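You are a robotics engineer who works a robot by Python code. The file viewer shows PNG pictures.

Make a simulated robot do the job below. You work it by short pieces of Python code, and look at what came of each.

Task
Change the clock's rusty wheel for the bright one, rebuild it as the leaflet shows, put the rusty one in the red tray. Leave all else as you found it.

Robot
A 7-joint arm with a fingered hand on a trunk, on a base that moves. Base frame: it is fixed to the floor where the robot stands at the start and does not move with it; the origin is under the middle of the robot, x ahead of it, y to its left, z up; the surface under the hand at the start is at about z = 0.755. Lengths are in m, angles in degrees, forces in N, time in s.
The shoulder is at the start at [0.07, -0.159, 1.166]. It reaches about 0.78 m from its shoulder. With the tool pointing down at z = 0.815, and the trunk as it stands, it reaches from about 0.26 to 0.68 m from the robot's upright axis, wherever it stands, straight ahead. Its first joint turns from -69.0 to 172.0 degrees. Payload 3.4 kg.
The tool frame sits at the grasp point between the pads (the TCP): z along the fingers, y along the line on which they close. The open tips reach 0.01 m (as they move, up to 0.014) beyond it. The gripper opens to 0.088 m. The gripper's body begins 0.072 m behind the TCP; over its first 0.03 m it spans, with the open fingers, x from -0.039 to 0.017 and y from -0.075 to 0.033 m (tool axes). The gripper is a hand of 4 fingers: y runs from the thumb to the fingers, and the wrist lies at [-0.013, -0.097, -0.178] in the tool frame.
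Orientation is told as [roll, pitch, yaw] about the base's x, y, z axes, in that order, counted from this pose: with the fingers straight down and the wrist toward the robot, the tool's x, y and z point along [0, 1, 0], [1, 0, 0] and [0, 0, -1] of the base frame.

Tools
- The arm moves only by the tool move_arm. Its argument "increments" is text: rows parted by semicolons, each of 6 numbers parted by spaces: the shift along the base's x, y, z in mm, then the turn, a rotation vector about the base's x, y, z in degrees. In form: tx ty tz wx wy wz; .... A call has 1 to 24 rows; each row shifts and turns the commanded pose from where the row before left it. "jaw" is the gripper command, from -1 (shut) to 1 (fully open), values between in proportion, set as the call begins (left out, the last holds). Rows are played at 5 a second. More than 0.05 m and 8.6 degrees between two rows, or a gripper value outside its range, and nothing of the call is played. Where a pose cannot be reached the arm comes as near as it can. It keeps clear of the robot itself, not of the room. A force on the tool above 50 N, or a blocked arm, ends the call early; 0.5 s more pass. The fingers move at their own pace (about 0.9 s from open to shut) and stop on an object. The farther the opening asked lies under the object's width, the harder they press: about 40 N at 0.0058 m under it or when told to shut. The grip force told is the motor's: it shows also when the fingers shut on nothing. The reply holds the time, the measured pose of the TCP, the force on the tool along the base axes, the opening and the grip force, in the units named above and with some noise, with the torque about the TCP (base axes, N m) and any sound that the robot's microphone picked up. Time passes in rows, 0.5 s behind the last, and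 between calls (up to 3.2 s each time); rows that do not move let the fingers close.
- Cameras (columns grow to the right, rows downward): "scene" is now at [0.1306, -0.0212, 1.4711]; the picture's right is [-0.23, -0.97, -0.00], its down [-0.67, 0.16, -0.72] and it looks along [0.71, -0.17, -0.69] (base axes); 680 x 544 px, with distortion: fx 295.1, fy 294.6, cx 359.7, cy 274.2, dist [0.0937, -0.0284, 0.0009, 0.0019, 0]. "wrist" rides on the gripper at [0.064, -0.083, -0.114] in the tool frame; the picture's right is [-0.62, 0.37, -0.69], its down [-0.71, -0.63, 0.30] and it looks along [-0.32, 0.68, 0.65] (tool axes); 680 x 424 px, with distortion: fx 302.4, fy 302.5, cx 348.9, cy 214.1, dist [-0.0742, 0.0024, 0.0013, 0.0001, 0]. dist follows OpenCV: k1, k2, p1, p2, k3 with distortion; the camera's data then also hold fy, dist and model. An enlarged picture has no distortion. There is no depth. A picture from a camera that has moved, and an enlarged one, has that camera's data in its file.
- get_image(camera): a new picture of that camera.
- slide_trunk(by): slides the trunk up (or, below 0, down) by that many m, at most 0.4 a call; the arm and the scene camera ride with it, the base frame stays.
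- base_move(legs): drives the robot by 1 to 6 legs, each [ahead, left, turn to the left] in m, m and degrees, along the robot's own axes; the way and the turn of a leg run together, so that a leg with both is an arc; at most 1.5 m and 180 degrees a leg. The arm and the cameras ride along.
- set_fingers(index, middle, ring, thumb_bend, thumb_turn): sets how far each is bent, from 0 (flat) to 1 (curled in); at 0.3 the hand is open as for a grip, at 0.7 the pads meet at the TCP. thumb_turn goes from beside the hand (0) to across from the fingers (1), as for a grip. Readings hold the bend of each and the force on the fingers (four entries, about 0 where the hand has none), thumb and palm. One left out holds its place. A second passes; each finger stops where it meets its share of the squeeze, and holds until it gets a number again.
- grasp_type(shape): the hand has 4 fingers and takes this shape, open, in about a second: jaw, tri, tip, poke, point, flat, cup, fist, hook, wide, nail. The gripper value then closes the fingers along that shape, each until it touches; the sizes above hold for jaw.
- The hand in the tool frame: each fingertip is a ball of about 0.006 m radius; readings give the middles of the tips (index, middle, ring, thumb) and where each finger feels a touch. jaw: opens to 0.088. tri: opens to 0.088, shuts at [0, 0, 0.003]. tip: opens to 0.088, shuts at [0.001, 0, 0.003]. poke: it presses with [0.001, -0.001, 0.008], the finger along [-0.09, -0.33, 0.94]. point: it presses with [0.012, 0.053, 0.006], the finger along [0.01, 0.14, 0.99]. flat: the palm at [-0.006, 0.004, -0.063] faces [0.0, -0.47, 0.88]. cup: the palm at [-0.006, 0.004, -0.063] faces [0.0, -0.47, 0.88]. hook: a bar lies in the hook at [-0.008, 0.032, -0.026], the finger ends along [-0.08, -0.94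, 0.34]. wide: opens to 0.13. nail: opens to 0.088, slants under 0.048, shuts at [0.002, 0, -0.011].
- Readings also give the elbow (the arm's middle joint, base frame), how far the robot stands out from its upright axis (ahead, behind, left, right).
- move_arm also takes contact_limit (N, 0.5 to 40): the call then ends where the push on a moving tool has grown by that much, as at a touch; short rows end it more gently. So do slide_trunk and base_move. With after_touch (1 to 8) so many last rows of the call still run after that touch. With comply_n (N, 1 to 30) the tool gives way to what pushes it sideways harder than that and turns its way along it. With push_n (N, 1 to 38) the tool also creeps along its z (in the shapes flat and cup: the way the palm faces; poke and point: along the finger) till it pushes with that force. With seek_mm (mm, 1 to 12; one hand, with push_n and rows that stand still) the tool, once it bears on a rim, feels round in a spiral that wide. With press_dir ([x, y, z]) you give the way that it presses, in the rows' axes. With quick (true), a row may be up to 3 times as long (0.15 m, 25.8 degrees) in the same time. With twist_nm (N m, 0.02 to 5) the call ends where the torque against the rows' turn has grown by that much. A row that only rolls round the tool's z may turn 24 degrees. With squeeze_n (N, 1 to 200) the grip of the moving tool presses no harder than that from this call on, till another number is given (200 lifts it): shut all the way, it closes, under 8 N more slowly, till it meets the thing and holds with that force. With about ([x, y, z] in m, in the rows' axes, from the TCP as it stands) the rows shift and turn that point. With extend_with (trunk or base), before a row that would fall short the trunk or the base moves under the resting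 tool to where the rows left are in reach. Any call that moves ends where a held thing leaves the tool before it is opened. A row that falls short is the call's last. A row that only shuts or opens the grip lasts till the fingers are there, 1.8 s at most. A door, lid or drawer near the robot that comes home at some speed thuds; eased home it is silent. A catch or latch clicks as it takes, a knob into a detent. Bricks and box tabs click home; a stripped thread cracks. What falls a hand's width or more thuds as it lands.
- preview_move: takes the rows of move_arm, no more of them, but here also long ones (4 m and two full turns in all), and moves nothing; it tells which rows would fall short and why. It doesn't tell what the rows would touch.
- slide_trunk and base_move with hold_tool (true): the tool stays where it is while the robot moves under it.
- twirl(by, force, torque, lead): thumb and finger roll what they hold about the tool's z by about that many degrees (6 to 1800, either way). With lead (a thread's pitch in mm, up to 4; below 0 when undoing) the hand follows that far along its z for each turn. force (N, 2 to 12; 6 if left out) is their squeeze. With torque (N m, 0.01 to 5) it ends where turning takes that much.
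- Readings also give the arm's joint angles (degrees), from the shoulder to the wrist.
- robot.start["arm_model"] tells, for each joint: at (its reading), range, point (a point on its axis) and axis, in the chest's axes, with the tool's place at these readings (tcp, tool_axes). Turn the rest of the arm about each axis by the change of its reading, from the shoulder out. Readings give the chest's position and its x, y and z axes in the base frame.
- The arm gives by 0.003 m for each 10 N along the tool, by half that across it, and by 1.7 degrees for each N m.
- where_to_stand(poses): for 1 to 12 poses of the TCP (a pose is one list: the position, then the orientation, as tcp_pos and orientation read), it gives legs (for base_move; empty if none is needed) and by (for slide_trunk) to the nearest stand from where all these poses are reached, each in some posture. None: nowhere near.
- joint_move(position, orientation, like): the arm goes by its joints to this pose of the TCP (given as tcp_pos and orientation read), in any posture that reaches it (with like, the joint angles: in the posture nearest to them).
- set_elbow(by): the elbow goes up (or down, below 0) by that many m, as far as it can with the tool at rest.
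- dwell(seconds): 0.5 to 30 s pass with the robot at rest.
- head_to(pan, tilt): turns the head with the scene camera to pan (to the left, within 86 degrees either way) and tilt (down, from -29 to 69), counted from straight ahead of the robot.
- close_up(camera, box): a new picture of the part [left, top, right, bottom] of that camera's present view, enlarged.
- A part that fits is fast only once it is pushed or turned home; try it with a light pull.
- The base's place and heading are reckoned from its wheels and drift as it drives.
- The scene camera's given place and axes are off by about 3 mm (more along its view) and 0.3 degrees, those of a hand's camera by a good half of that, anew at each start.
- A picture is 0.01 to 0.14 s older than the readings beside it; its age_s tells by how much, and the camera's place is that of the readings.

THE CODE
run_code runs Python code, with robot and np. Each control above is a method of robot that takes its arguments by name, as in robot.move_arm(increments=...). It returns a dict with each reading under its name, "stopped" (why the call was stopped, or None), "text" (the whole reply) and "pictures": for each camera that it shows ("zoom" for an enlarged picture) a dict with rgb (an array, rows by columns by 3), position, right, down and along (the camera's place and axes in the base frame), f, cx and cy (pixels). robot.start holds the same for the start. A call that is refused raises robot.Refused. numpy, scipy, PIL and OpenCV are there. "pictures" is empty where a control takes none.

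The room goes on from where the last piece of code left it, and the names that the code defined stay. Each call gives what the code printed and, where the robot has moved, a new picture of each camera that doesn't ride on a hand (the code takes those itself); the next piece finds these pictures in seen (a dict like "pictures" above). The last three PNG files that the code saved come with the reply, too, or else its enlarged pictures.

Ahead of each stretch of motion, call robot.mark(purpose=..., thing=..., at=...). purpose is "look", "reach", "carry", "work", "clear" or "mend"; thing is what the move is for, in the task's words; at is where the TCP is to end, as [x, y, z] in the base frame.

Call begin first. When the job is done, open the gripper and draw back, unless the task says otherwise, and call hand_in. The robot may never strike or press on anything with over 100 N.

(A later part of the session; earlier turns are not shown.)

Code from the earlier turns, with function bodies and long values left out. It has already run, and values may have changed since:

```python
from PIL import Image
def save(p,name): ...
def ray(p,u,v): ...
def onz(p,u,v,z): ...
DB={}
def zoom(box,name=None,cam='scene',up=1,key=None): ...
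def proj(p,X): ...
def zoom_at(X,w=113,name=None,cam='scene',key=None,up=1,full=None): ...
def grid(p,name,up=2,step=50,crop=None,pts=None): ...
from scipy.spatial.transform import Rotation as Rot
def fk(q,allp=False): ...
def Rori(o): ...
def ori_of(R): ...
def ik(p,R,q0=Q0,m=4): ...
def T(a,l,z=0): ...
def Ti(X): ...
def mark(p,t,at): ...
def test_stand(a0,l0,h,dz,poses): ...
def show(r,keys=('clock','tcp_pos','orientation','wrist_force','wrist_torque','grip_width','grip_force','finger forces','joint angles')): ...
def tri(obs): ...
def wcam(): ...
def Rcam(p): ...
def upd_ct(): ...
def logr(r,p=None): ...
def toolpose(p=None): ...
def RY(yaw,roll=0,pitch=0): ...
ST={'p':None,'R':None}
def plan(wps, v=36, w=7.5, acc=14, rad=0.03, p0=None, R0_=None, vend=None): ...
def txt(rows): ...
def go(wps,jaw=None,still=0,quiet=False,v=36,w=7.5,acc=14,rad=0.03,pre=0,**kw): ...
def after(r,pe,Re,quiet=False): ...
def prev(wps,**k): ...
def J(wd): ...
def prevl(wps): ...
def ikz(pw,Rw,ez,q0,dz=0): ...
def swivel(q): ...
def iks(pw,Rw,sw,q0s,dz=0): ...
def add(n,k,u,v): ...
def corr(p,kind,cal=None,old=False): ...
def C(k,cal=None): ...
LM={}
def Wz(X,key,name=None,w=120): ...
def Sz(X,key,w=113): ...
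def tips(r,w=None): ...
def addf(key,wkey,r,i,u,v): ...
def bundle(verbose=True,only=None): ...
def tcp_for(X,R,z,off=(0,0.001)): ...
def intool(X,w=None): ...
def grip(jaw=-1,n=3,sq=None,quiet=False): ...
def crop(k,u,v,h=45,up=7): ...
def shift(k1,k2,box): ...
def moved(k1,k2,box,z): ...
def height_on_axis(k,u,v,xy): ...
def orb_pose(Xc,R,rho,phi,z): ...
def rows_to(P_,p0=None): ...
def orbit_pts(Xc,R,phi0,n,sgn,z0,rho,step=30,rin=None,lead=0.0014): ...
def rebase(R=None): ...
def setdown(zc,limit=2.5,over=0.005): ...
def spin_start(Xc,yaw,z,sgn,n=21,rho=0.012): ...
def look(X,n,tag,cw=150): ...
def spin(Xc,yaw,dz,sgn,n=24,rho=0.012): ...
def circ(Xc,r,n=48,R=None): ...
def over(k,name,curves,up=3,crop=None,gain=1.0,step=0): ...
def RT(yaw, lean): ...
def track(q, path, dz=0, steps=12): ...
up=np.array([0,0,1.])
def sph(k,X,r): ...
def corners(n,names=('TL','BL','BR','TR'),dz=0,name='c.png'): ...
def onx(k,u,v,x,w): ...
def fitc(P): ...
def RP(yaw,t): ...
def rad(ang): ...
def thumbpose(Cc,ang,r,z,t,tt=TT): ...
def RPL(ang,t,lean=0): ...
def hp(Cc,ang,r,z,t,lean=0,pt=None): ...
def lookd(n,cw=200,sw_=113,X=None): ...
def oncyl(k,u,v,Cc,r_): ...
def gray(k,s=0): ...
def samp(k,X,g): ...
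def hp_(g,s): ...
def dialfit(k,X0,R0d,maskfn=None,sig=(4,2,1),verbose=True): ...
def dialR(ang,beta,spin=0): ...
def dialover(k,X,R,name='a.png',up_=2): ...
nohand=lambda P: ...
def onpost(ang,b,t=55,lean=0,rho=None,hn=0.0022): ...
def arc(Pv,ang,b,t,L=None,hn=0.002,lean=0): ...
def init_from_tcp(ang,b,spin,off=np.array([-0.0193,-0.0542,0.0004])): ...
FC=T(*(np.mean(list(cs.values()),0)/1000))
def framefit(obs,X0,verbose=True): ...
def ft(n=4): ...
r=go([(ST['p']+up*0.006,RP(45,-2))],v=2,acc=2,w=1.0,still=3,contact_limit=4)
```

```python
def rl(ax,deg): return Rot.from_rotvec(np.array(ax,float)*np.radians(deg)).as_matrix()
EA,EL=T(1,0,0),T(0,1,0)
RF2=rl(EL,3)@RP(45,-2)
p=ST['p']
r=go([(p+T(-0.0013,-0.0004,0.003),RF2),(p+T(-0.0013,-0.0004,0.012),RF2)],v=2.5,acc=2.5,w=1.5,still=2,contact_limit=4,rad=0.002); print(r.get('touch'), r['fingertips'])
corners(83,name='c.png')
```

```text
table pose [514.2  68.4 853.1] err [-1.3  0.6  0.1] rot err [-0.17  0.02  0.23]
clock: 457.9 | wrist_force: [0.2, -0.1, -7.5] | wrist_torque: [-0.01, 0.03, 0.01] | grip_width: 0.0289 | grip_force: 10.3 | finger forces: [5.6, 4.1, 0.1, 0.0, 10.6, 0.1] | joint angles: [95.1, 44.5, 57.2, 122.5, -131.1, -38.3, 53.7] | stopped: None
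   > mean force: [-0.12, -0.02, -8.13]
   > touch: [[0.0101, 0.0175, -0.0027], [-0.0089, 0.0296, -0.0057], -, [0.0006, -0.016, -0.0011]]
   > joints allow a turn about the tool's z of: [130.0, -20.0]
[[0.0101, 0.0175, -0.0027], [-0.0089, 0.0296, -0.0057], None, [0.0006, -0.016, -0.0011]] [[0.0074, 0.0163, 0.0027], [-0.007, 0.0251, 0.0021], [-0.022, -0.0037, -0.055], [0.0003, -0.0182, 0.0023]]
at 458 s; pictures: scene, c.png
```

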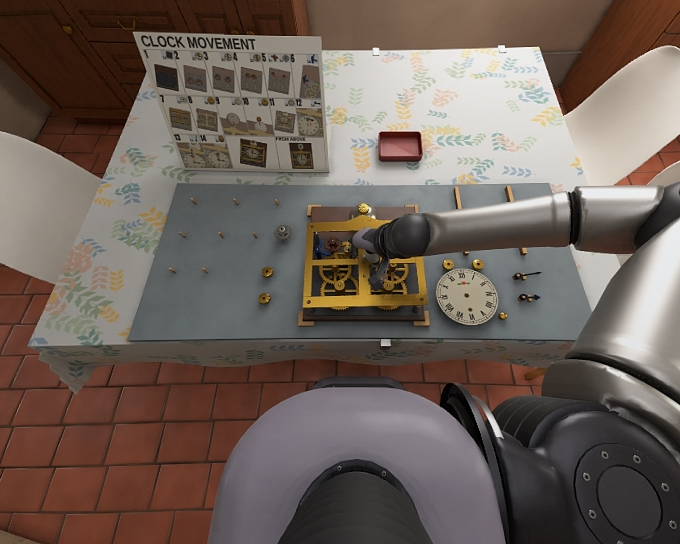

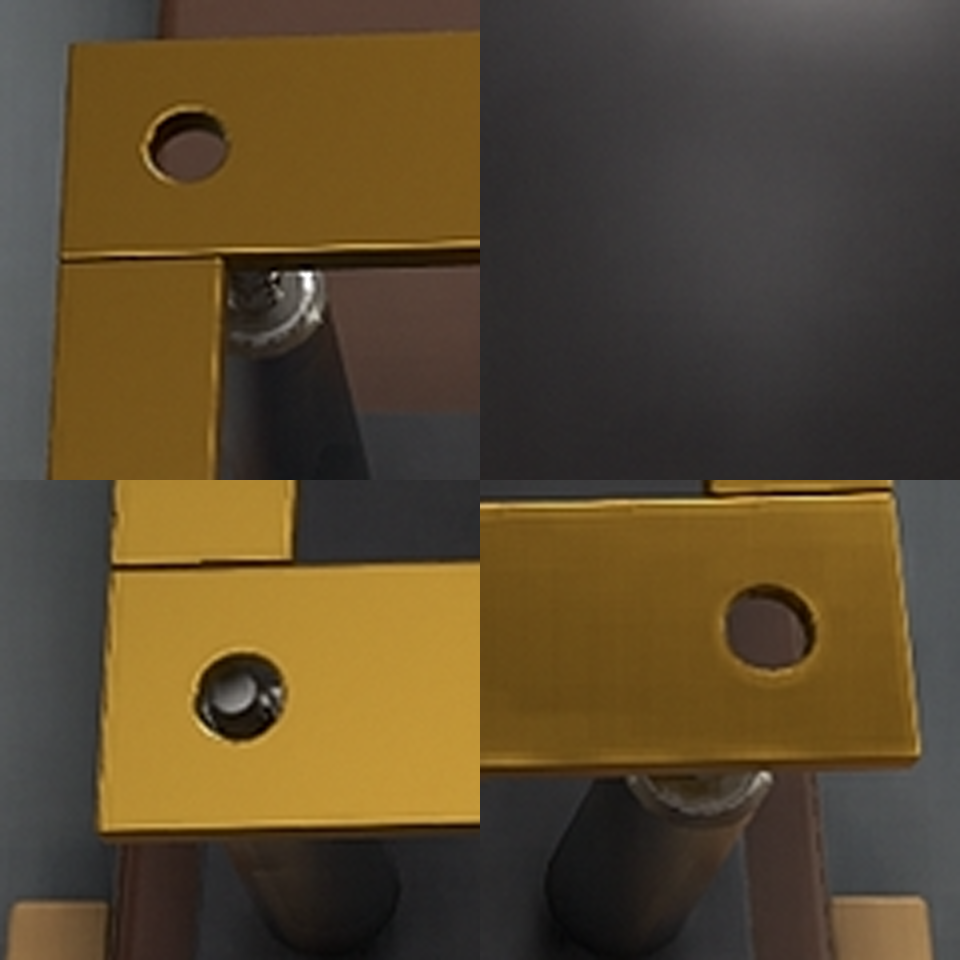

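```python
p=ST['p']
r=go([(p+up*0.032,None)],v=6,acc=3,still=1,contact_limit=5); print(r.get('touch'), r['fingertips'])
pz=Sz(FC+up*0.0 if len(FC)==3 and FC[2]>0.5 else FC+up*0.885,'s84_f',w=170)
grid(DB['s84_f'],'a.png',up=2)
Image.fromarray(ST['w']['rgb']).resize((1360,848)).save('b.png'); print(FC)
```

```text
table pose [514.2  68.7 885.6] err [-1.3  0.9  0.6] rot err [-0.11  0.08  0.05]
clock: 460.4 | wrist_force: [-0.5, 0.0, -8.0] | wrist_torque: [-0.04, 0.01, 0.01] | grip_width: 0.0288 | grip_force: 9.9 | finger forces: [5.7, 3.8, 0.1, 0.1, 10.6, 0.0] | joint angles: [100.6, 45.6, 57.7, 125.4, -124.6, -39.9, 51.4] | stopped: None
   > touch: [[0.0109, 0.0167, -0.003], [-0.0096, 0.0305, -0.0065], -, [-0.0006, -0.0157, -0.0009]]
   > joints allow a turn about the tool's z of: [130.0, -10.0]
[[0.0109, 0.0167, -0.003], [-0.0096, 0.0305, -0.0065], None, [-0.0006, -0.0157, -0.0009]] [[0.0074, 0.0163, 0.0027], [-0.007, 0.0251, 0.0021], [-0.022, -0.0037, -0.055], [0.0003, -0.0182, 0.0023]]
[ 0.51785515 -0.02830753  0.8353    ]
at 460 s; pictures: scene, a.png, b.png
```

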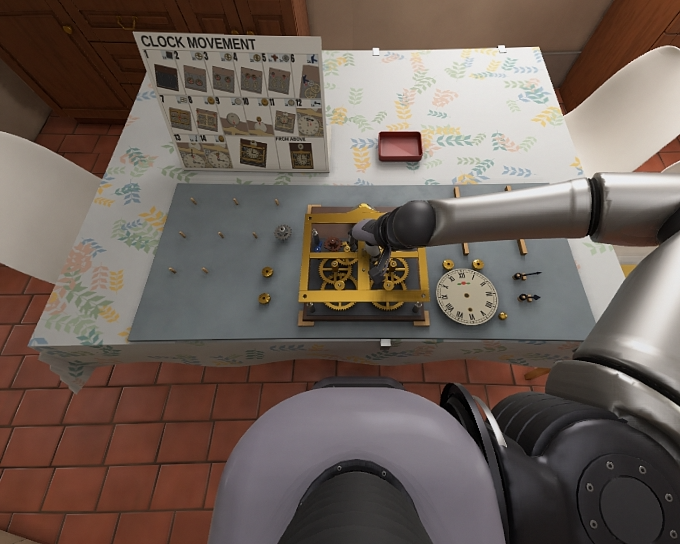

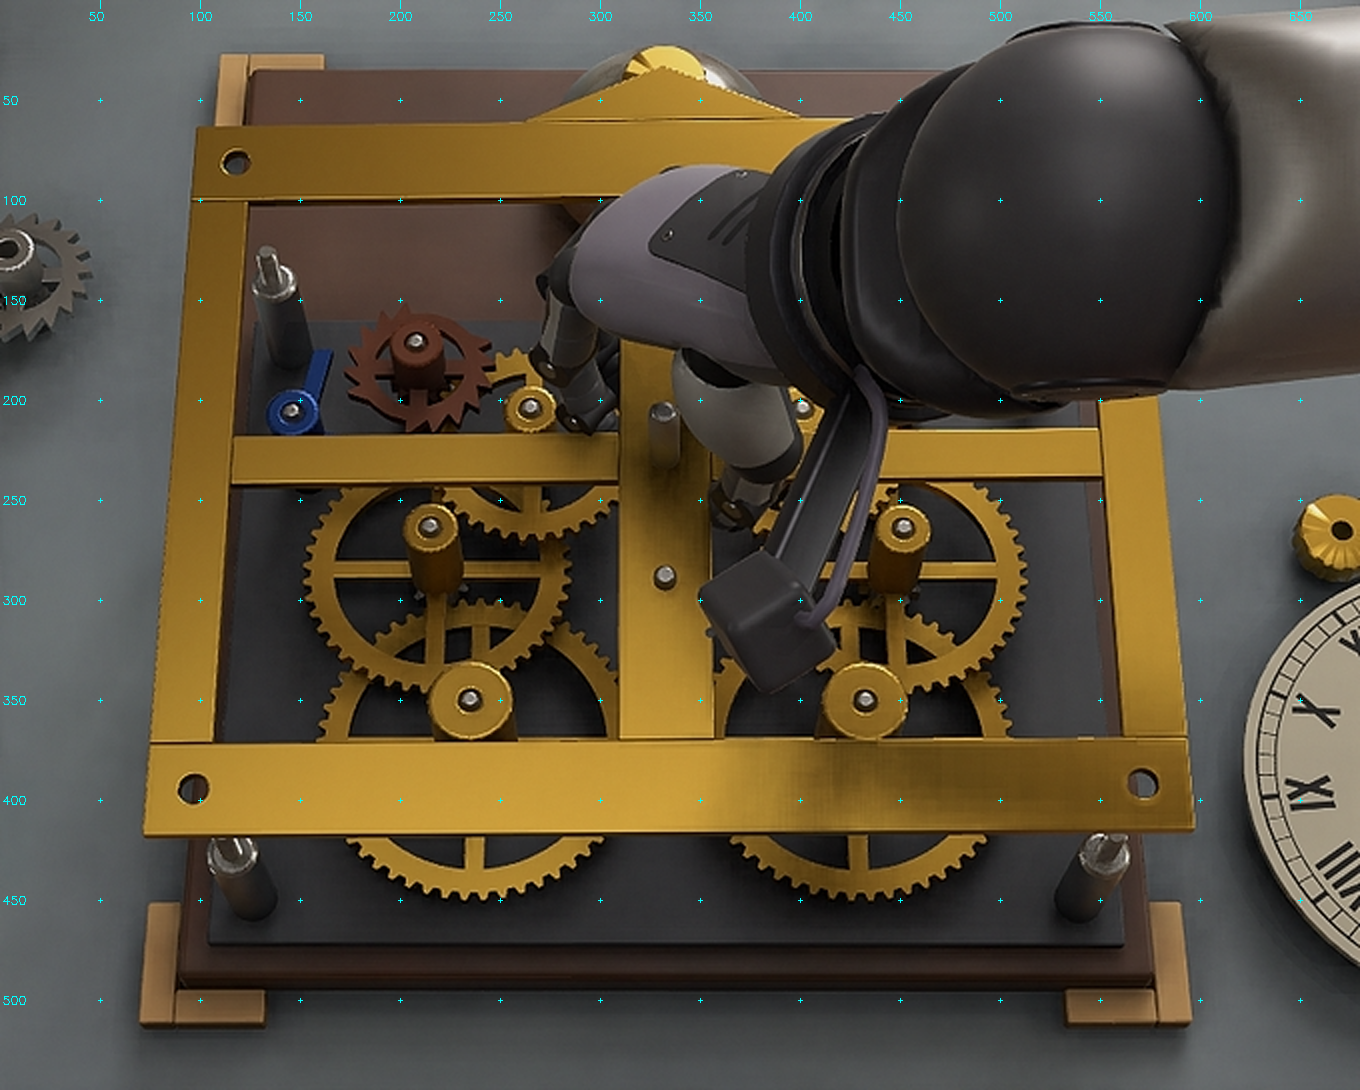

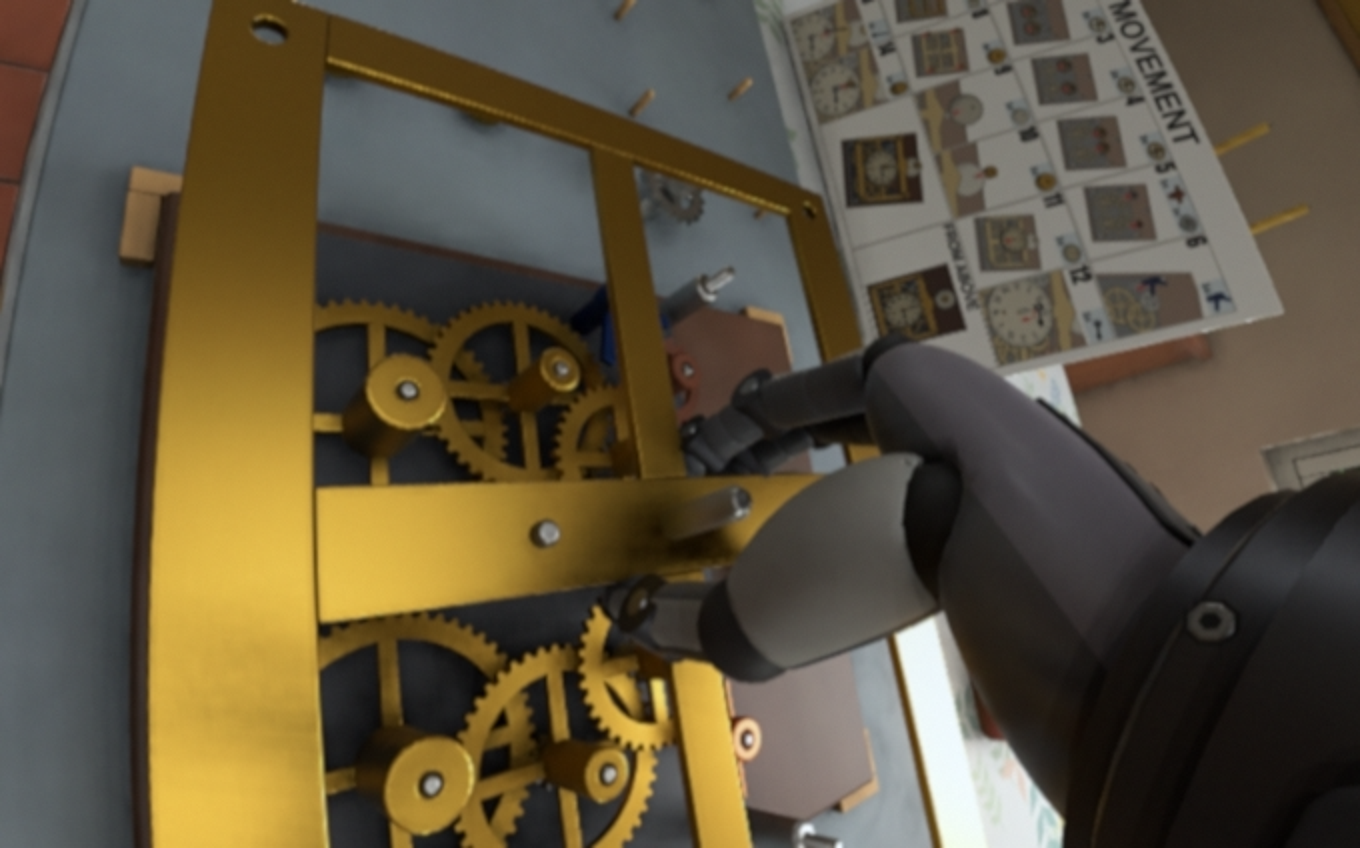

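```python
def u2(x,y,s=2): return np.array([(x+.5)/s-.5,(y+.5)/s-.5])
obs=[('s84_f',n,u2(*uv)) for n,uv in dict(hTL=(235,162),hBL=(193,788),hBR=(1143,784),oTL=(197,127),oBL=(144,836),oBR=(1194,829),apex=(664,66),pin=(666,574),post=(664,411)).items()]
Xf,Rf=framefit(obs,FC+up*0.052)
print(intool(Xf)); print(LM.keys() if isinstance(LM,dict) else LM)
for k,v in LM.items():
    try: print(k,(Ti(v)*1000).round(1))
    except Exception as e: print(k,v)
```

```text
centre [511.9  71.2 892.7] rot(a,l,z) [-1.03 -2.93 -0.04] rms px 0.57
   TL hole top - stud tip [-2.5  1.6 48.2]
   TR hole top - stud tip [-1.4  1.9 52.4]
   BL hole top - stud tip [-1.6  1.  39. ]
   BR hole top - stud tip [-1.3  2.  43.2]
[ 3.74 -0.34 -6.96]
dict_keys(['nutTL', 'bellnut', 'rustypin', 'anchorpin', 'flypin', 'dialpin', 'pedi', 'cap', 'htip', 'mtip', 'fTLin', 'xbarL', 'blockTL', 'dialIX', 'dialIII', 'brighthub', 'p6top', 'p6bot', 'p3top', 'p3bot', 'nutBR', 'nutBL', 'studBR', 'nutTR', 'studTR', 'barrelR', 'greenR', 'fTRin'])
nutTL [605.8 188.7 847.1]
bellnut [678.1  70.6 832.1]
rustypin [585.7 145.1 828.2]
anchorpin [562.3 180.9 827.4]
flypin [584.6  -4.2 829.4]
dialpin [480.5  70.4 837.4]
pedi [635.9  70.4 832.4]
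cap [516.   70.2 867.6]
htip [515.2  30.4 839.2]
mtip [575.3  70.2 845. ]
fTLin [593.1 185.1 833.7]
xbarL [523.4 185.  831.4]
blockTL [730.3 221.1 774.6]
dialIX [515.4 133.9 836.6]
dialIII [515.    7.2 837.4]
brighthub [631.2 276.4 806.8]
p6top [632.3 352.1 784.6]
p6bot [631.9 352.1 763.2]
p3top [735.  305.4 788. ]
p3bot [735.  305.6 766.6]
nutBR [424.8 -47.4 848.6]
nutBL [425.1 188.8 847.7]
studBR [424.9 -47.6 846.6]
nutTR [604.8 -47.7 848.2]
studTR [604.5 -47.8 846.7]
barrelR [469.9  15.1 829.4]
greenR [544.9  60.  837. ]
fTRin [592.6 -44.  834.2]
at 460 s; pictures: none, as the robot has not moved
```

```python
PRL=T(0.679,-0.2635,0)
wps=[(T(0.655,-0.215,0.885),None),(PRL+up*0.85,None),(PRL+up*0.797,None)]
prev(wps,v=24,acc=8)
```

```text
21 every row is in reach
fingertips at the last pose, as now bent (base frame): [[0.627, -0.37, 0.793], [0.642, -0.377, 0.793], [0.632, -0.405, 0.851], [0.603, -0.395, 0.796]]
at 460 s; pictures: scene
```

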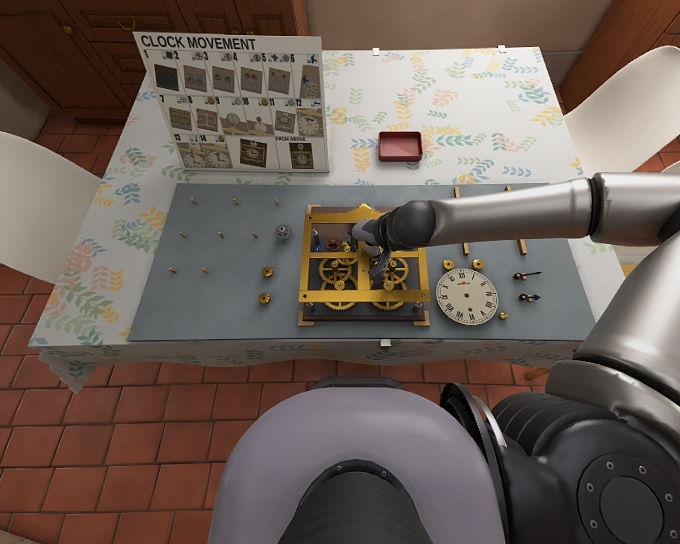

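```python
print(prevl(wps+[(PRL+up*0.775,None)]))
r=go(wps,v=24,acc=8,still=1); print(r.get('touch'), r['fingertips'], r['elbow'])
pz=Sz(PRL+up*0.80,'s85_f',w=170)
grid(DB['s85_f'],'a.png',up=2)
Image.fromarray(ST['w']['rgb']).resize((1360,848)).save('b.png')
```

```text
every row is in reach
table pose [ 677.5 -262.7  796.6] err [-1.5  0.8 -0.4] rot err [-0.11  0.09  0.02]
clock: 465.7 | wrist_force: [0.0, -0.9, -8.1] | wrist_torque: [-0.04, 0.02, 0.0] | grip_width: 0.0277 | grip_force: 10.2 | finger forces: [5.8, 4.3, 0.0, 0.1, 11.4, 0.0] | joint angles: [77.5, 49.1, 67.4, 44.0, -34.8, -48.6, -74.1] | stopped: None
   > touch: [[0.01, 0.0173, -0.0033], [-0.0089, 0.0311, -0.006], -, [-0.0004, -0.0158, 0.0001]]
   > joints allow a turn about the tool's z of: [30.0, -10.0]
[[0.01, 0.0173, -0.0033], [-0.0089, 0.0311, -0.006], None, [-0.0004, -0.0158, 0.0001]] [[0.0066, 0.0161, 0.0025], [-0.0085, 0.024, 0.0025], [-0.022, -0.0037, -0.055], [-0.0002, -0.0187, 0.0027]] [0.3199, -0.3344, 1.1112]
at 466 s; pictures: scene, a.png, b.png
```

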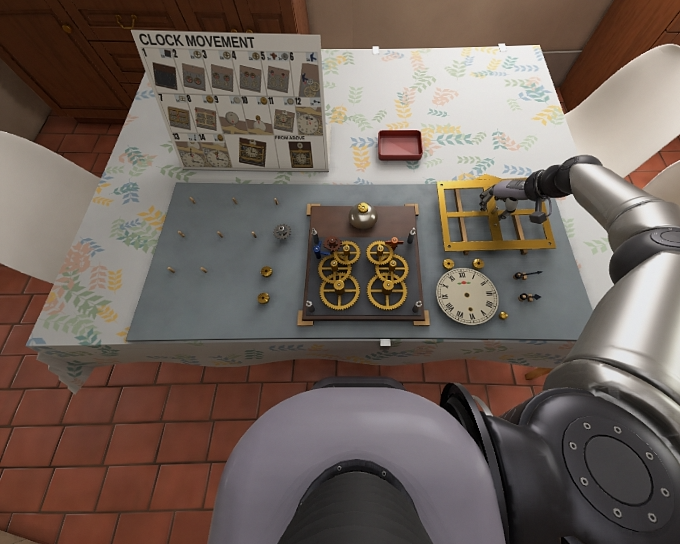

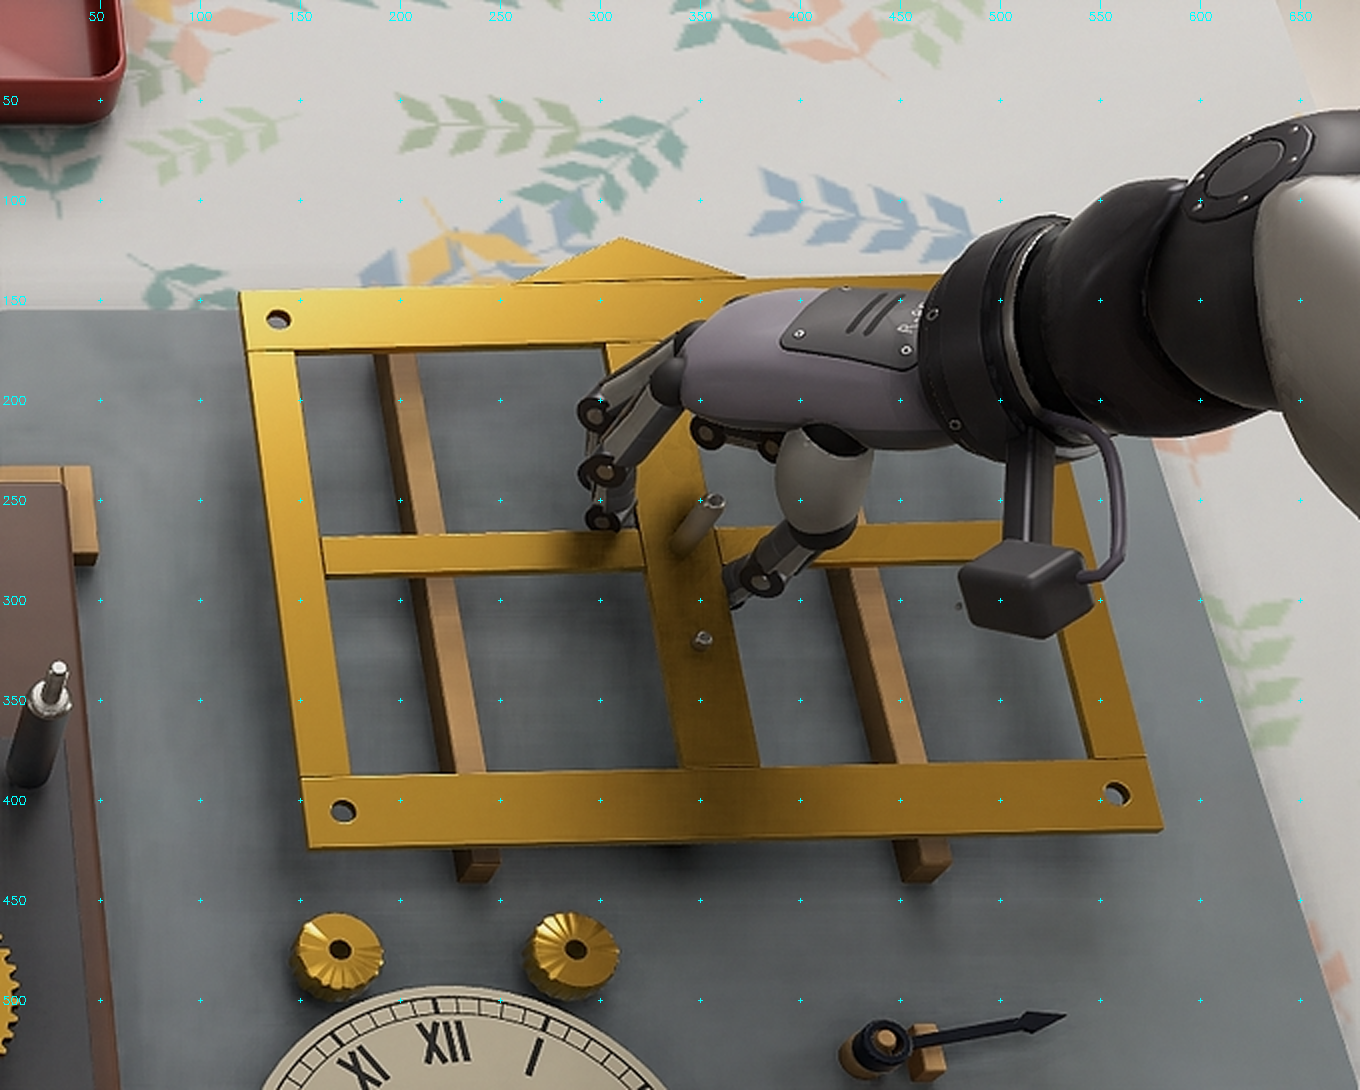

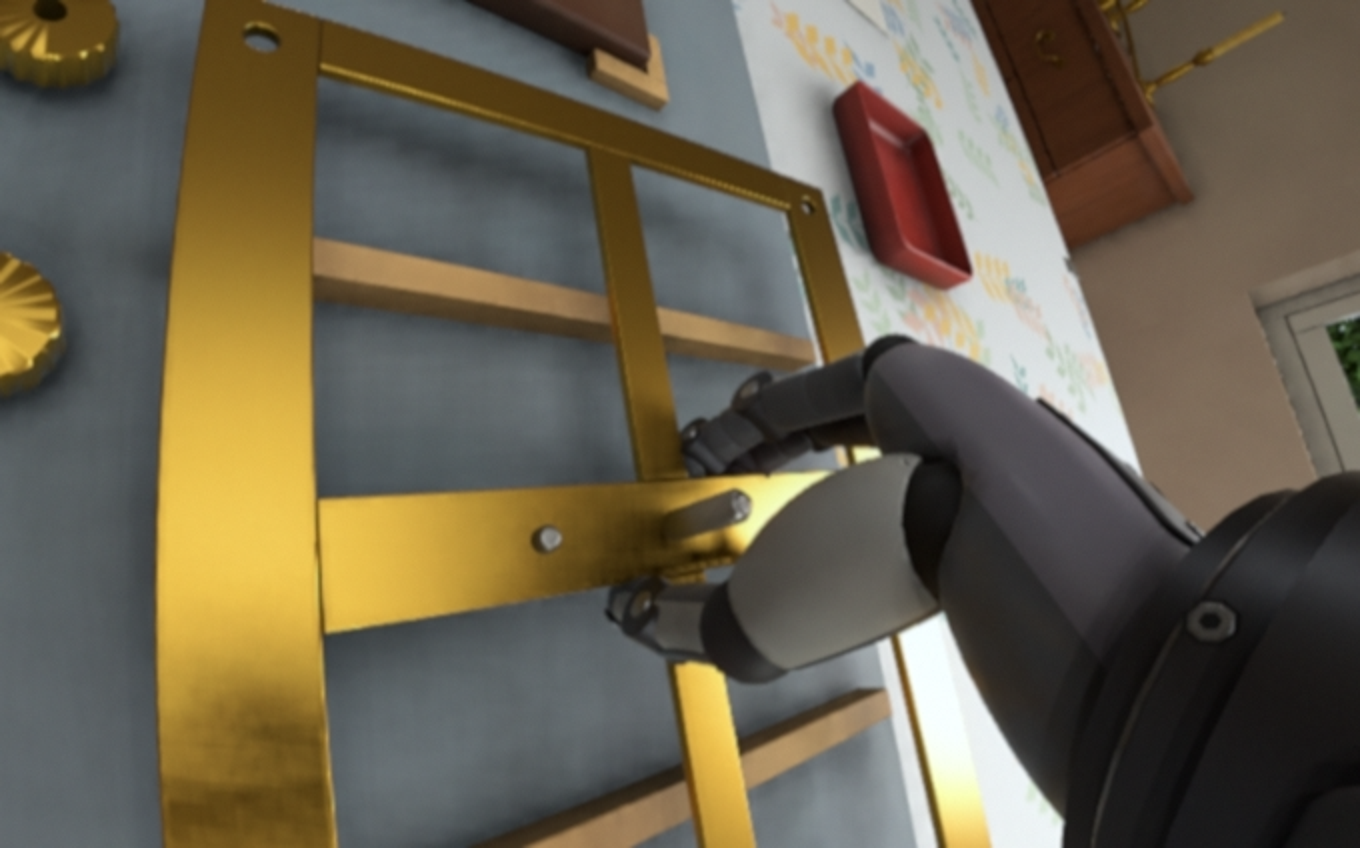

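```python
obs=[('s85_f',n,u2(*uv)) for n,uv in dict(hTL=(278,319),hBL=(343,811),hBR=(1117,794),oTL=(240,291),oBL=(308,846),oBR=(1163,827),apex=(623,237),pin=(704,637),post=(715,500)).items()]
Xf,Rf=framefit(obs,PRL+up*0.804); print(intool(Xf))
r=go([(PRL+up*0.7765,None)],v=3,acc=3,still=2,contact_limit=8); print(r.get('touch'), r['fingertips']); print((tips(r)[:,2]*1000).round(1))
Image.fromarray(ST['w']['rgb']).resize((1360,848)).save('b.png')
```

```text
centre [ 676.8 -259.3  802.7] rot(a,l,z) [-1.38 -3.91  0.64] rms px 0.61
   TL hole top - stud tip [ 161.  -327.8  -41.1]
   TR hole top - stud tip [ 164.8 -327.4  -35.3]
   BL hole top - stud tip [ 162.  -330.6  -53.3]
   BR hole top - stud tip [ 165.  -329.6  -47.6]
[ 3.18  1.48 -6.07]
table pose [ 678.4 -261.8  778.4] err [-0.6  1.7  1.9] rot err [-0.17  0.15  0.15]
clock: 467.8 | wrist_force: [-1.2, -0.2, -4.5] | wrist_torque: [-0.07, 0.12, 0.02] | grip_width: 0.0278 | grip_force: 9.8 | finger forces: [5.1, 8.5, 0.0, 0.0, 9.9, 0.0] | joint angles: [73.9, 46.0, 68.7, 38.3, -32.5, -49.4, -77.3] | stopped: None
   > mean force: [-0.09, 0.73, -5.24]
   > touch: [[0.0092, 0.0172, -0.0038], [-0.0099, 0.0287, -0.0014], -, [-0.0014, -0.0155, -0.0009]]
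   > joints allow a turn about the tool's z of: [30.0, 0.0]
[[0.0092, 0.0172, -0.0038], [-0.0099, 0.0287, -0.0014], None, [-0.0014, -0.0155, -0.0009]] [[0.0066, 0.0161, 0.0025], [-0.0085, 0.024, 0.0025], [-0.022, -0.0037, -0.055], [-0.0002, -0.0187, 0.0027]]
[774.9 773.8 832.7 777.1]
at 468 s; pictures: scene, b.png
```

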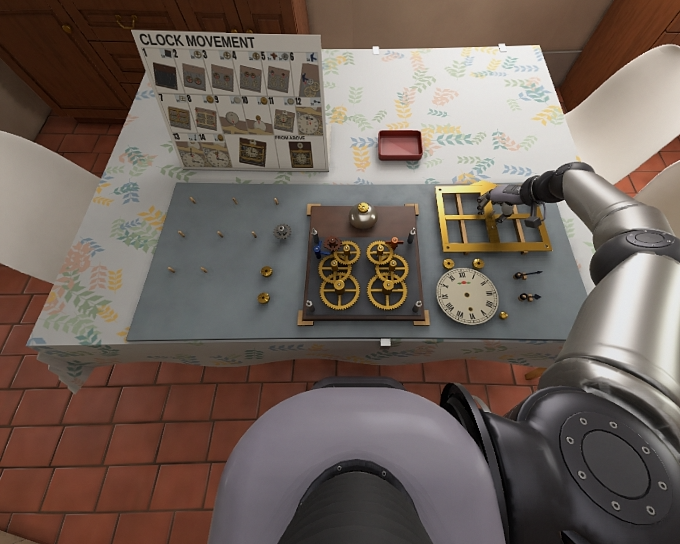

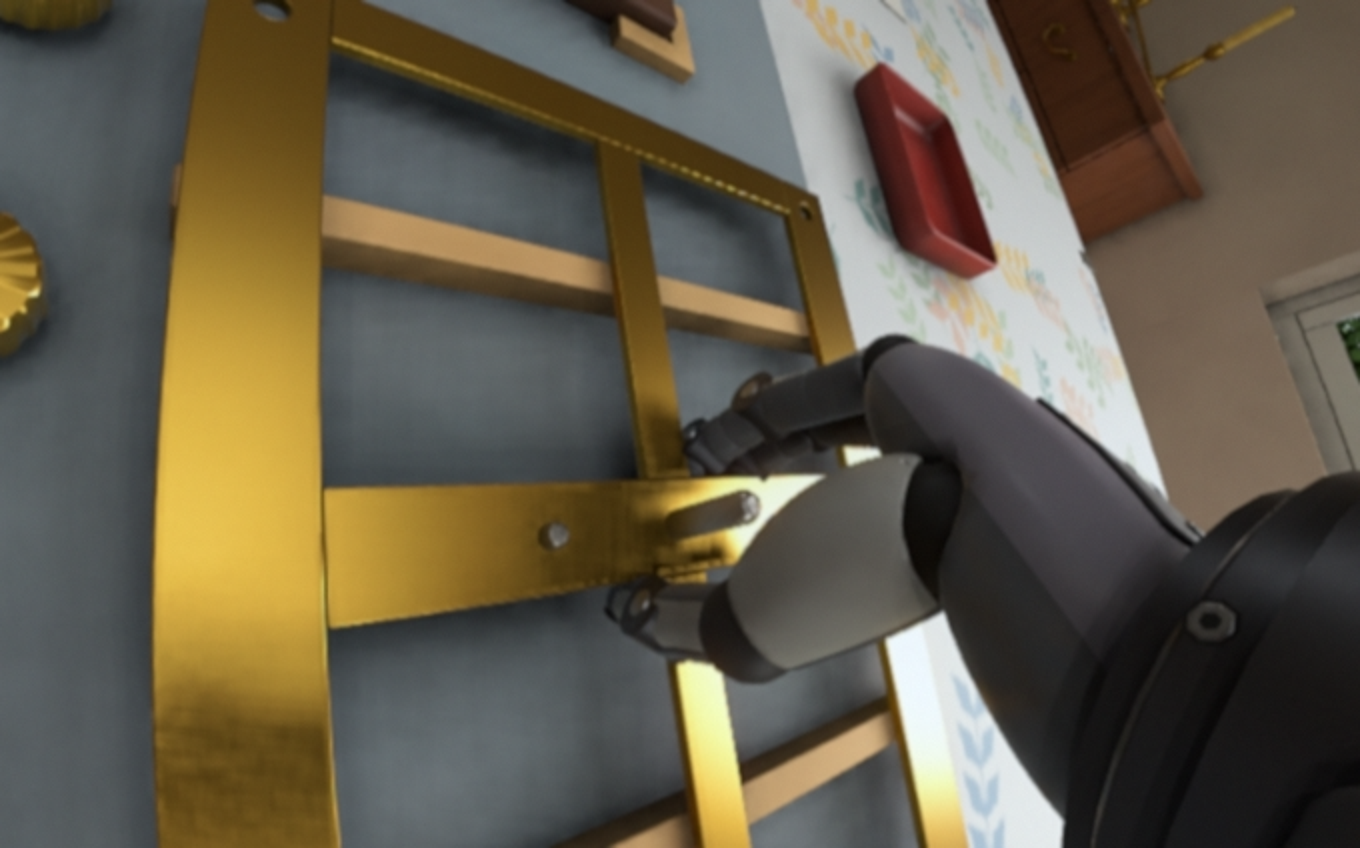

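```python
pz=Sz(PRL+up*0.785,'s86_f',w=140)
grid(DB['s86_f'],'a.png',up=2)
```

```text
at 468 s; pictures: a.png
```

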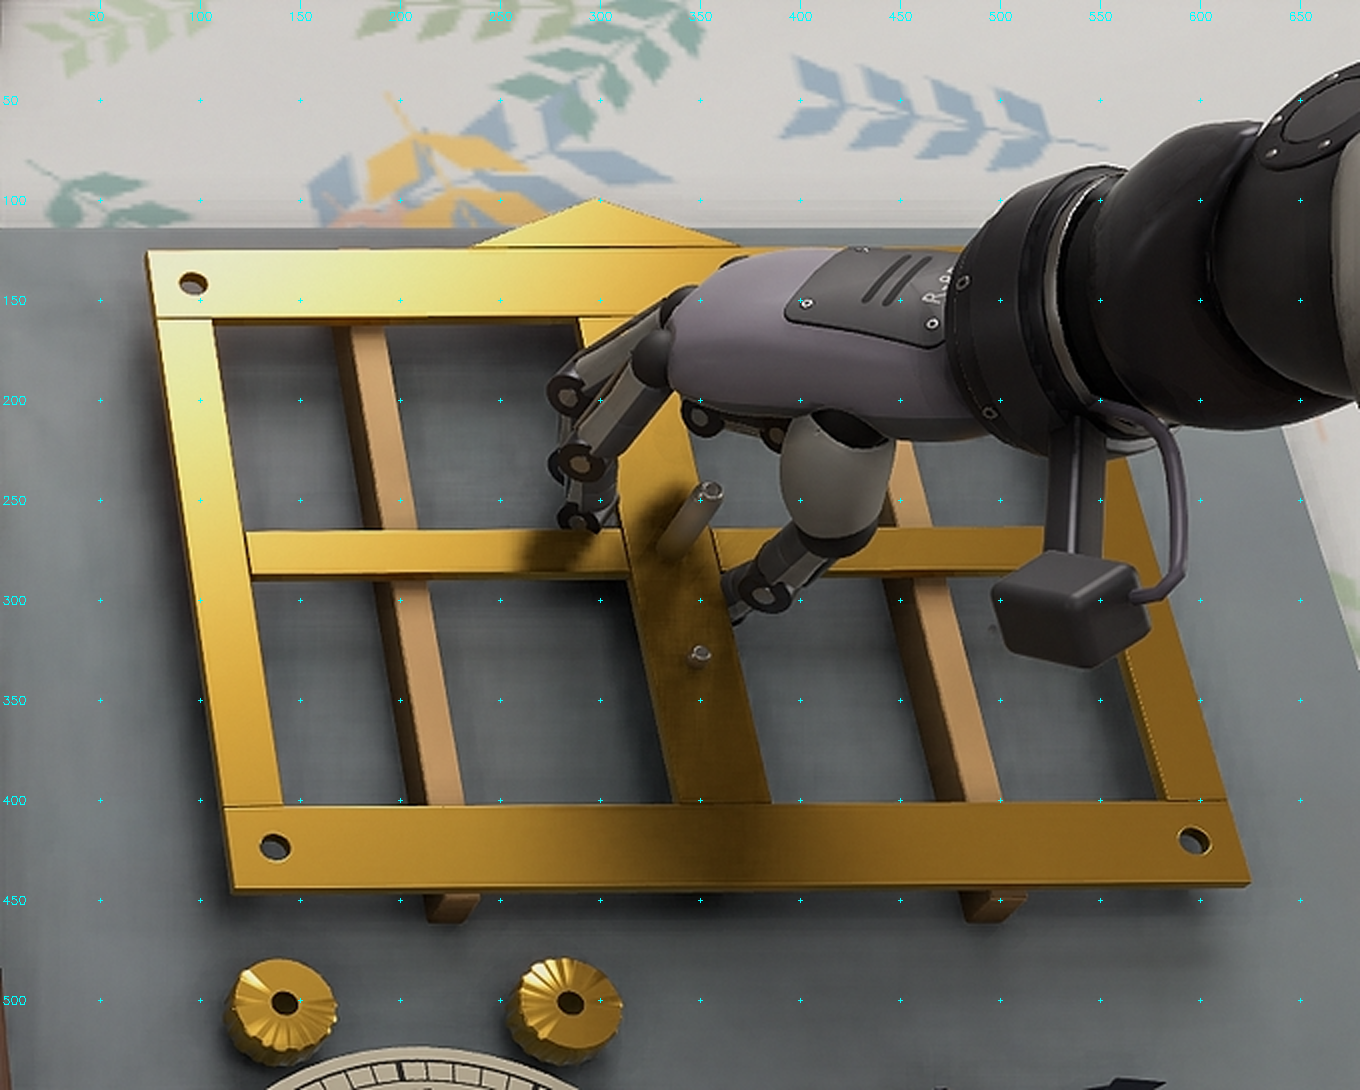

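```python
obs=[('s86_f',n,u2(*uv)) for n,uv in dict(hTL=(193,283),hBL=(275,847),hBR=(1195,840),oTL=(148,250),oBL=(233,888),oBR=(1250,882),apex=(597,199),pin=(701,653),post=(711,489)).items()]
Xf,Rf=framefit(obs,PRL+up*0.784); print(intool(Xf))
```

```text
centre [ 677.2 -259.1  786.1] rot(a,l,z) [-0.29 -0.12  0.18] rms px 0.73
   TL hole top - stud tip [ 162.5 -328.4  -61.3]
   TR hole top - stud tip [ 164.6 -328.1  -60.1]
   BL hole top - stud tip [ 163.1 -329.5  -61.7]
   BR hole top - stud tip [ 164.4 -328.6  -60.5]
[ 3.03  0.6  -7.67]
at 468 s; pictures: none, as the robot has not moved
```

```python
RP_=T(0.585,0.145,0.828)
Sz(RP_+T(-0.005,0,-0.02),'s86_r',w=113); u,v=proj(C('s86_r'),RP_)[0]; print(u,v)
grid(DB['s86_r'],'a.png',up=4,step=20,crop=(int(u)-150,int(v)-100,int(u)+150,int(v)+160))
BH=T(0.631,0.276,0.807)
Sz(BH+T(0,0.02,-0.02),'s86_b',w=113); u,v=proj(C('s86_b'),BH)[0]; print(u,v)
grid(DB['s86_b'],'b.png',up=4,step=20,crop=(int(u)-200,int(v)-100,int(u)+100,int(v)+140))
Image.fromarray(DB['w22_rusty']['rgb']).resize((1360,848)).save('c.png')
```

```text
324.05423838524246 234.16384298744146
359.02441508742146 244.26069591938415
at 468 s; pictures: a.png, b.png, c.png
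```

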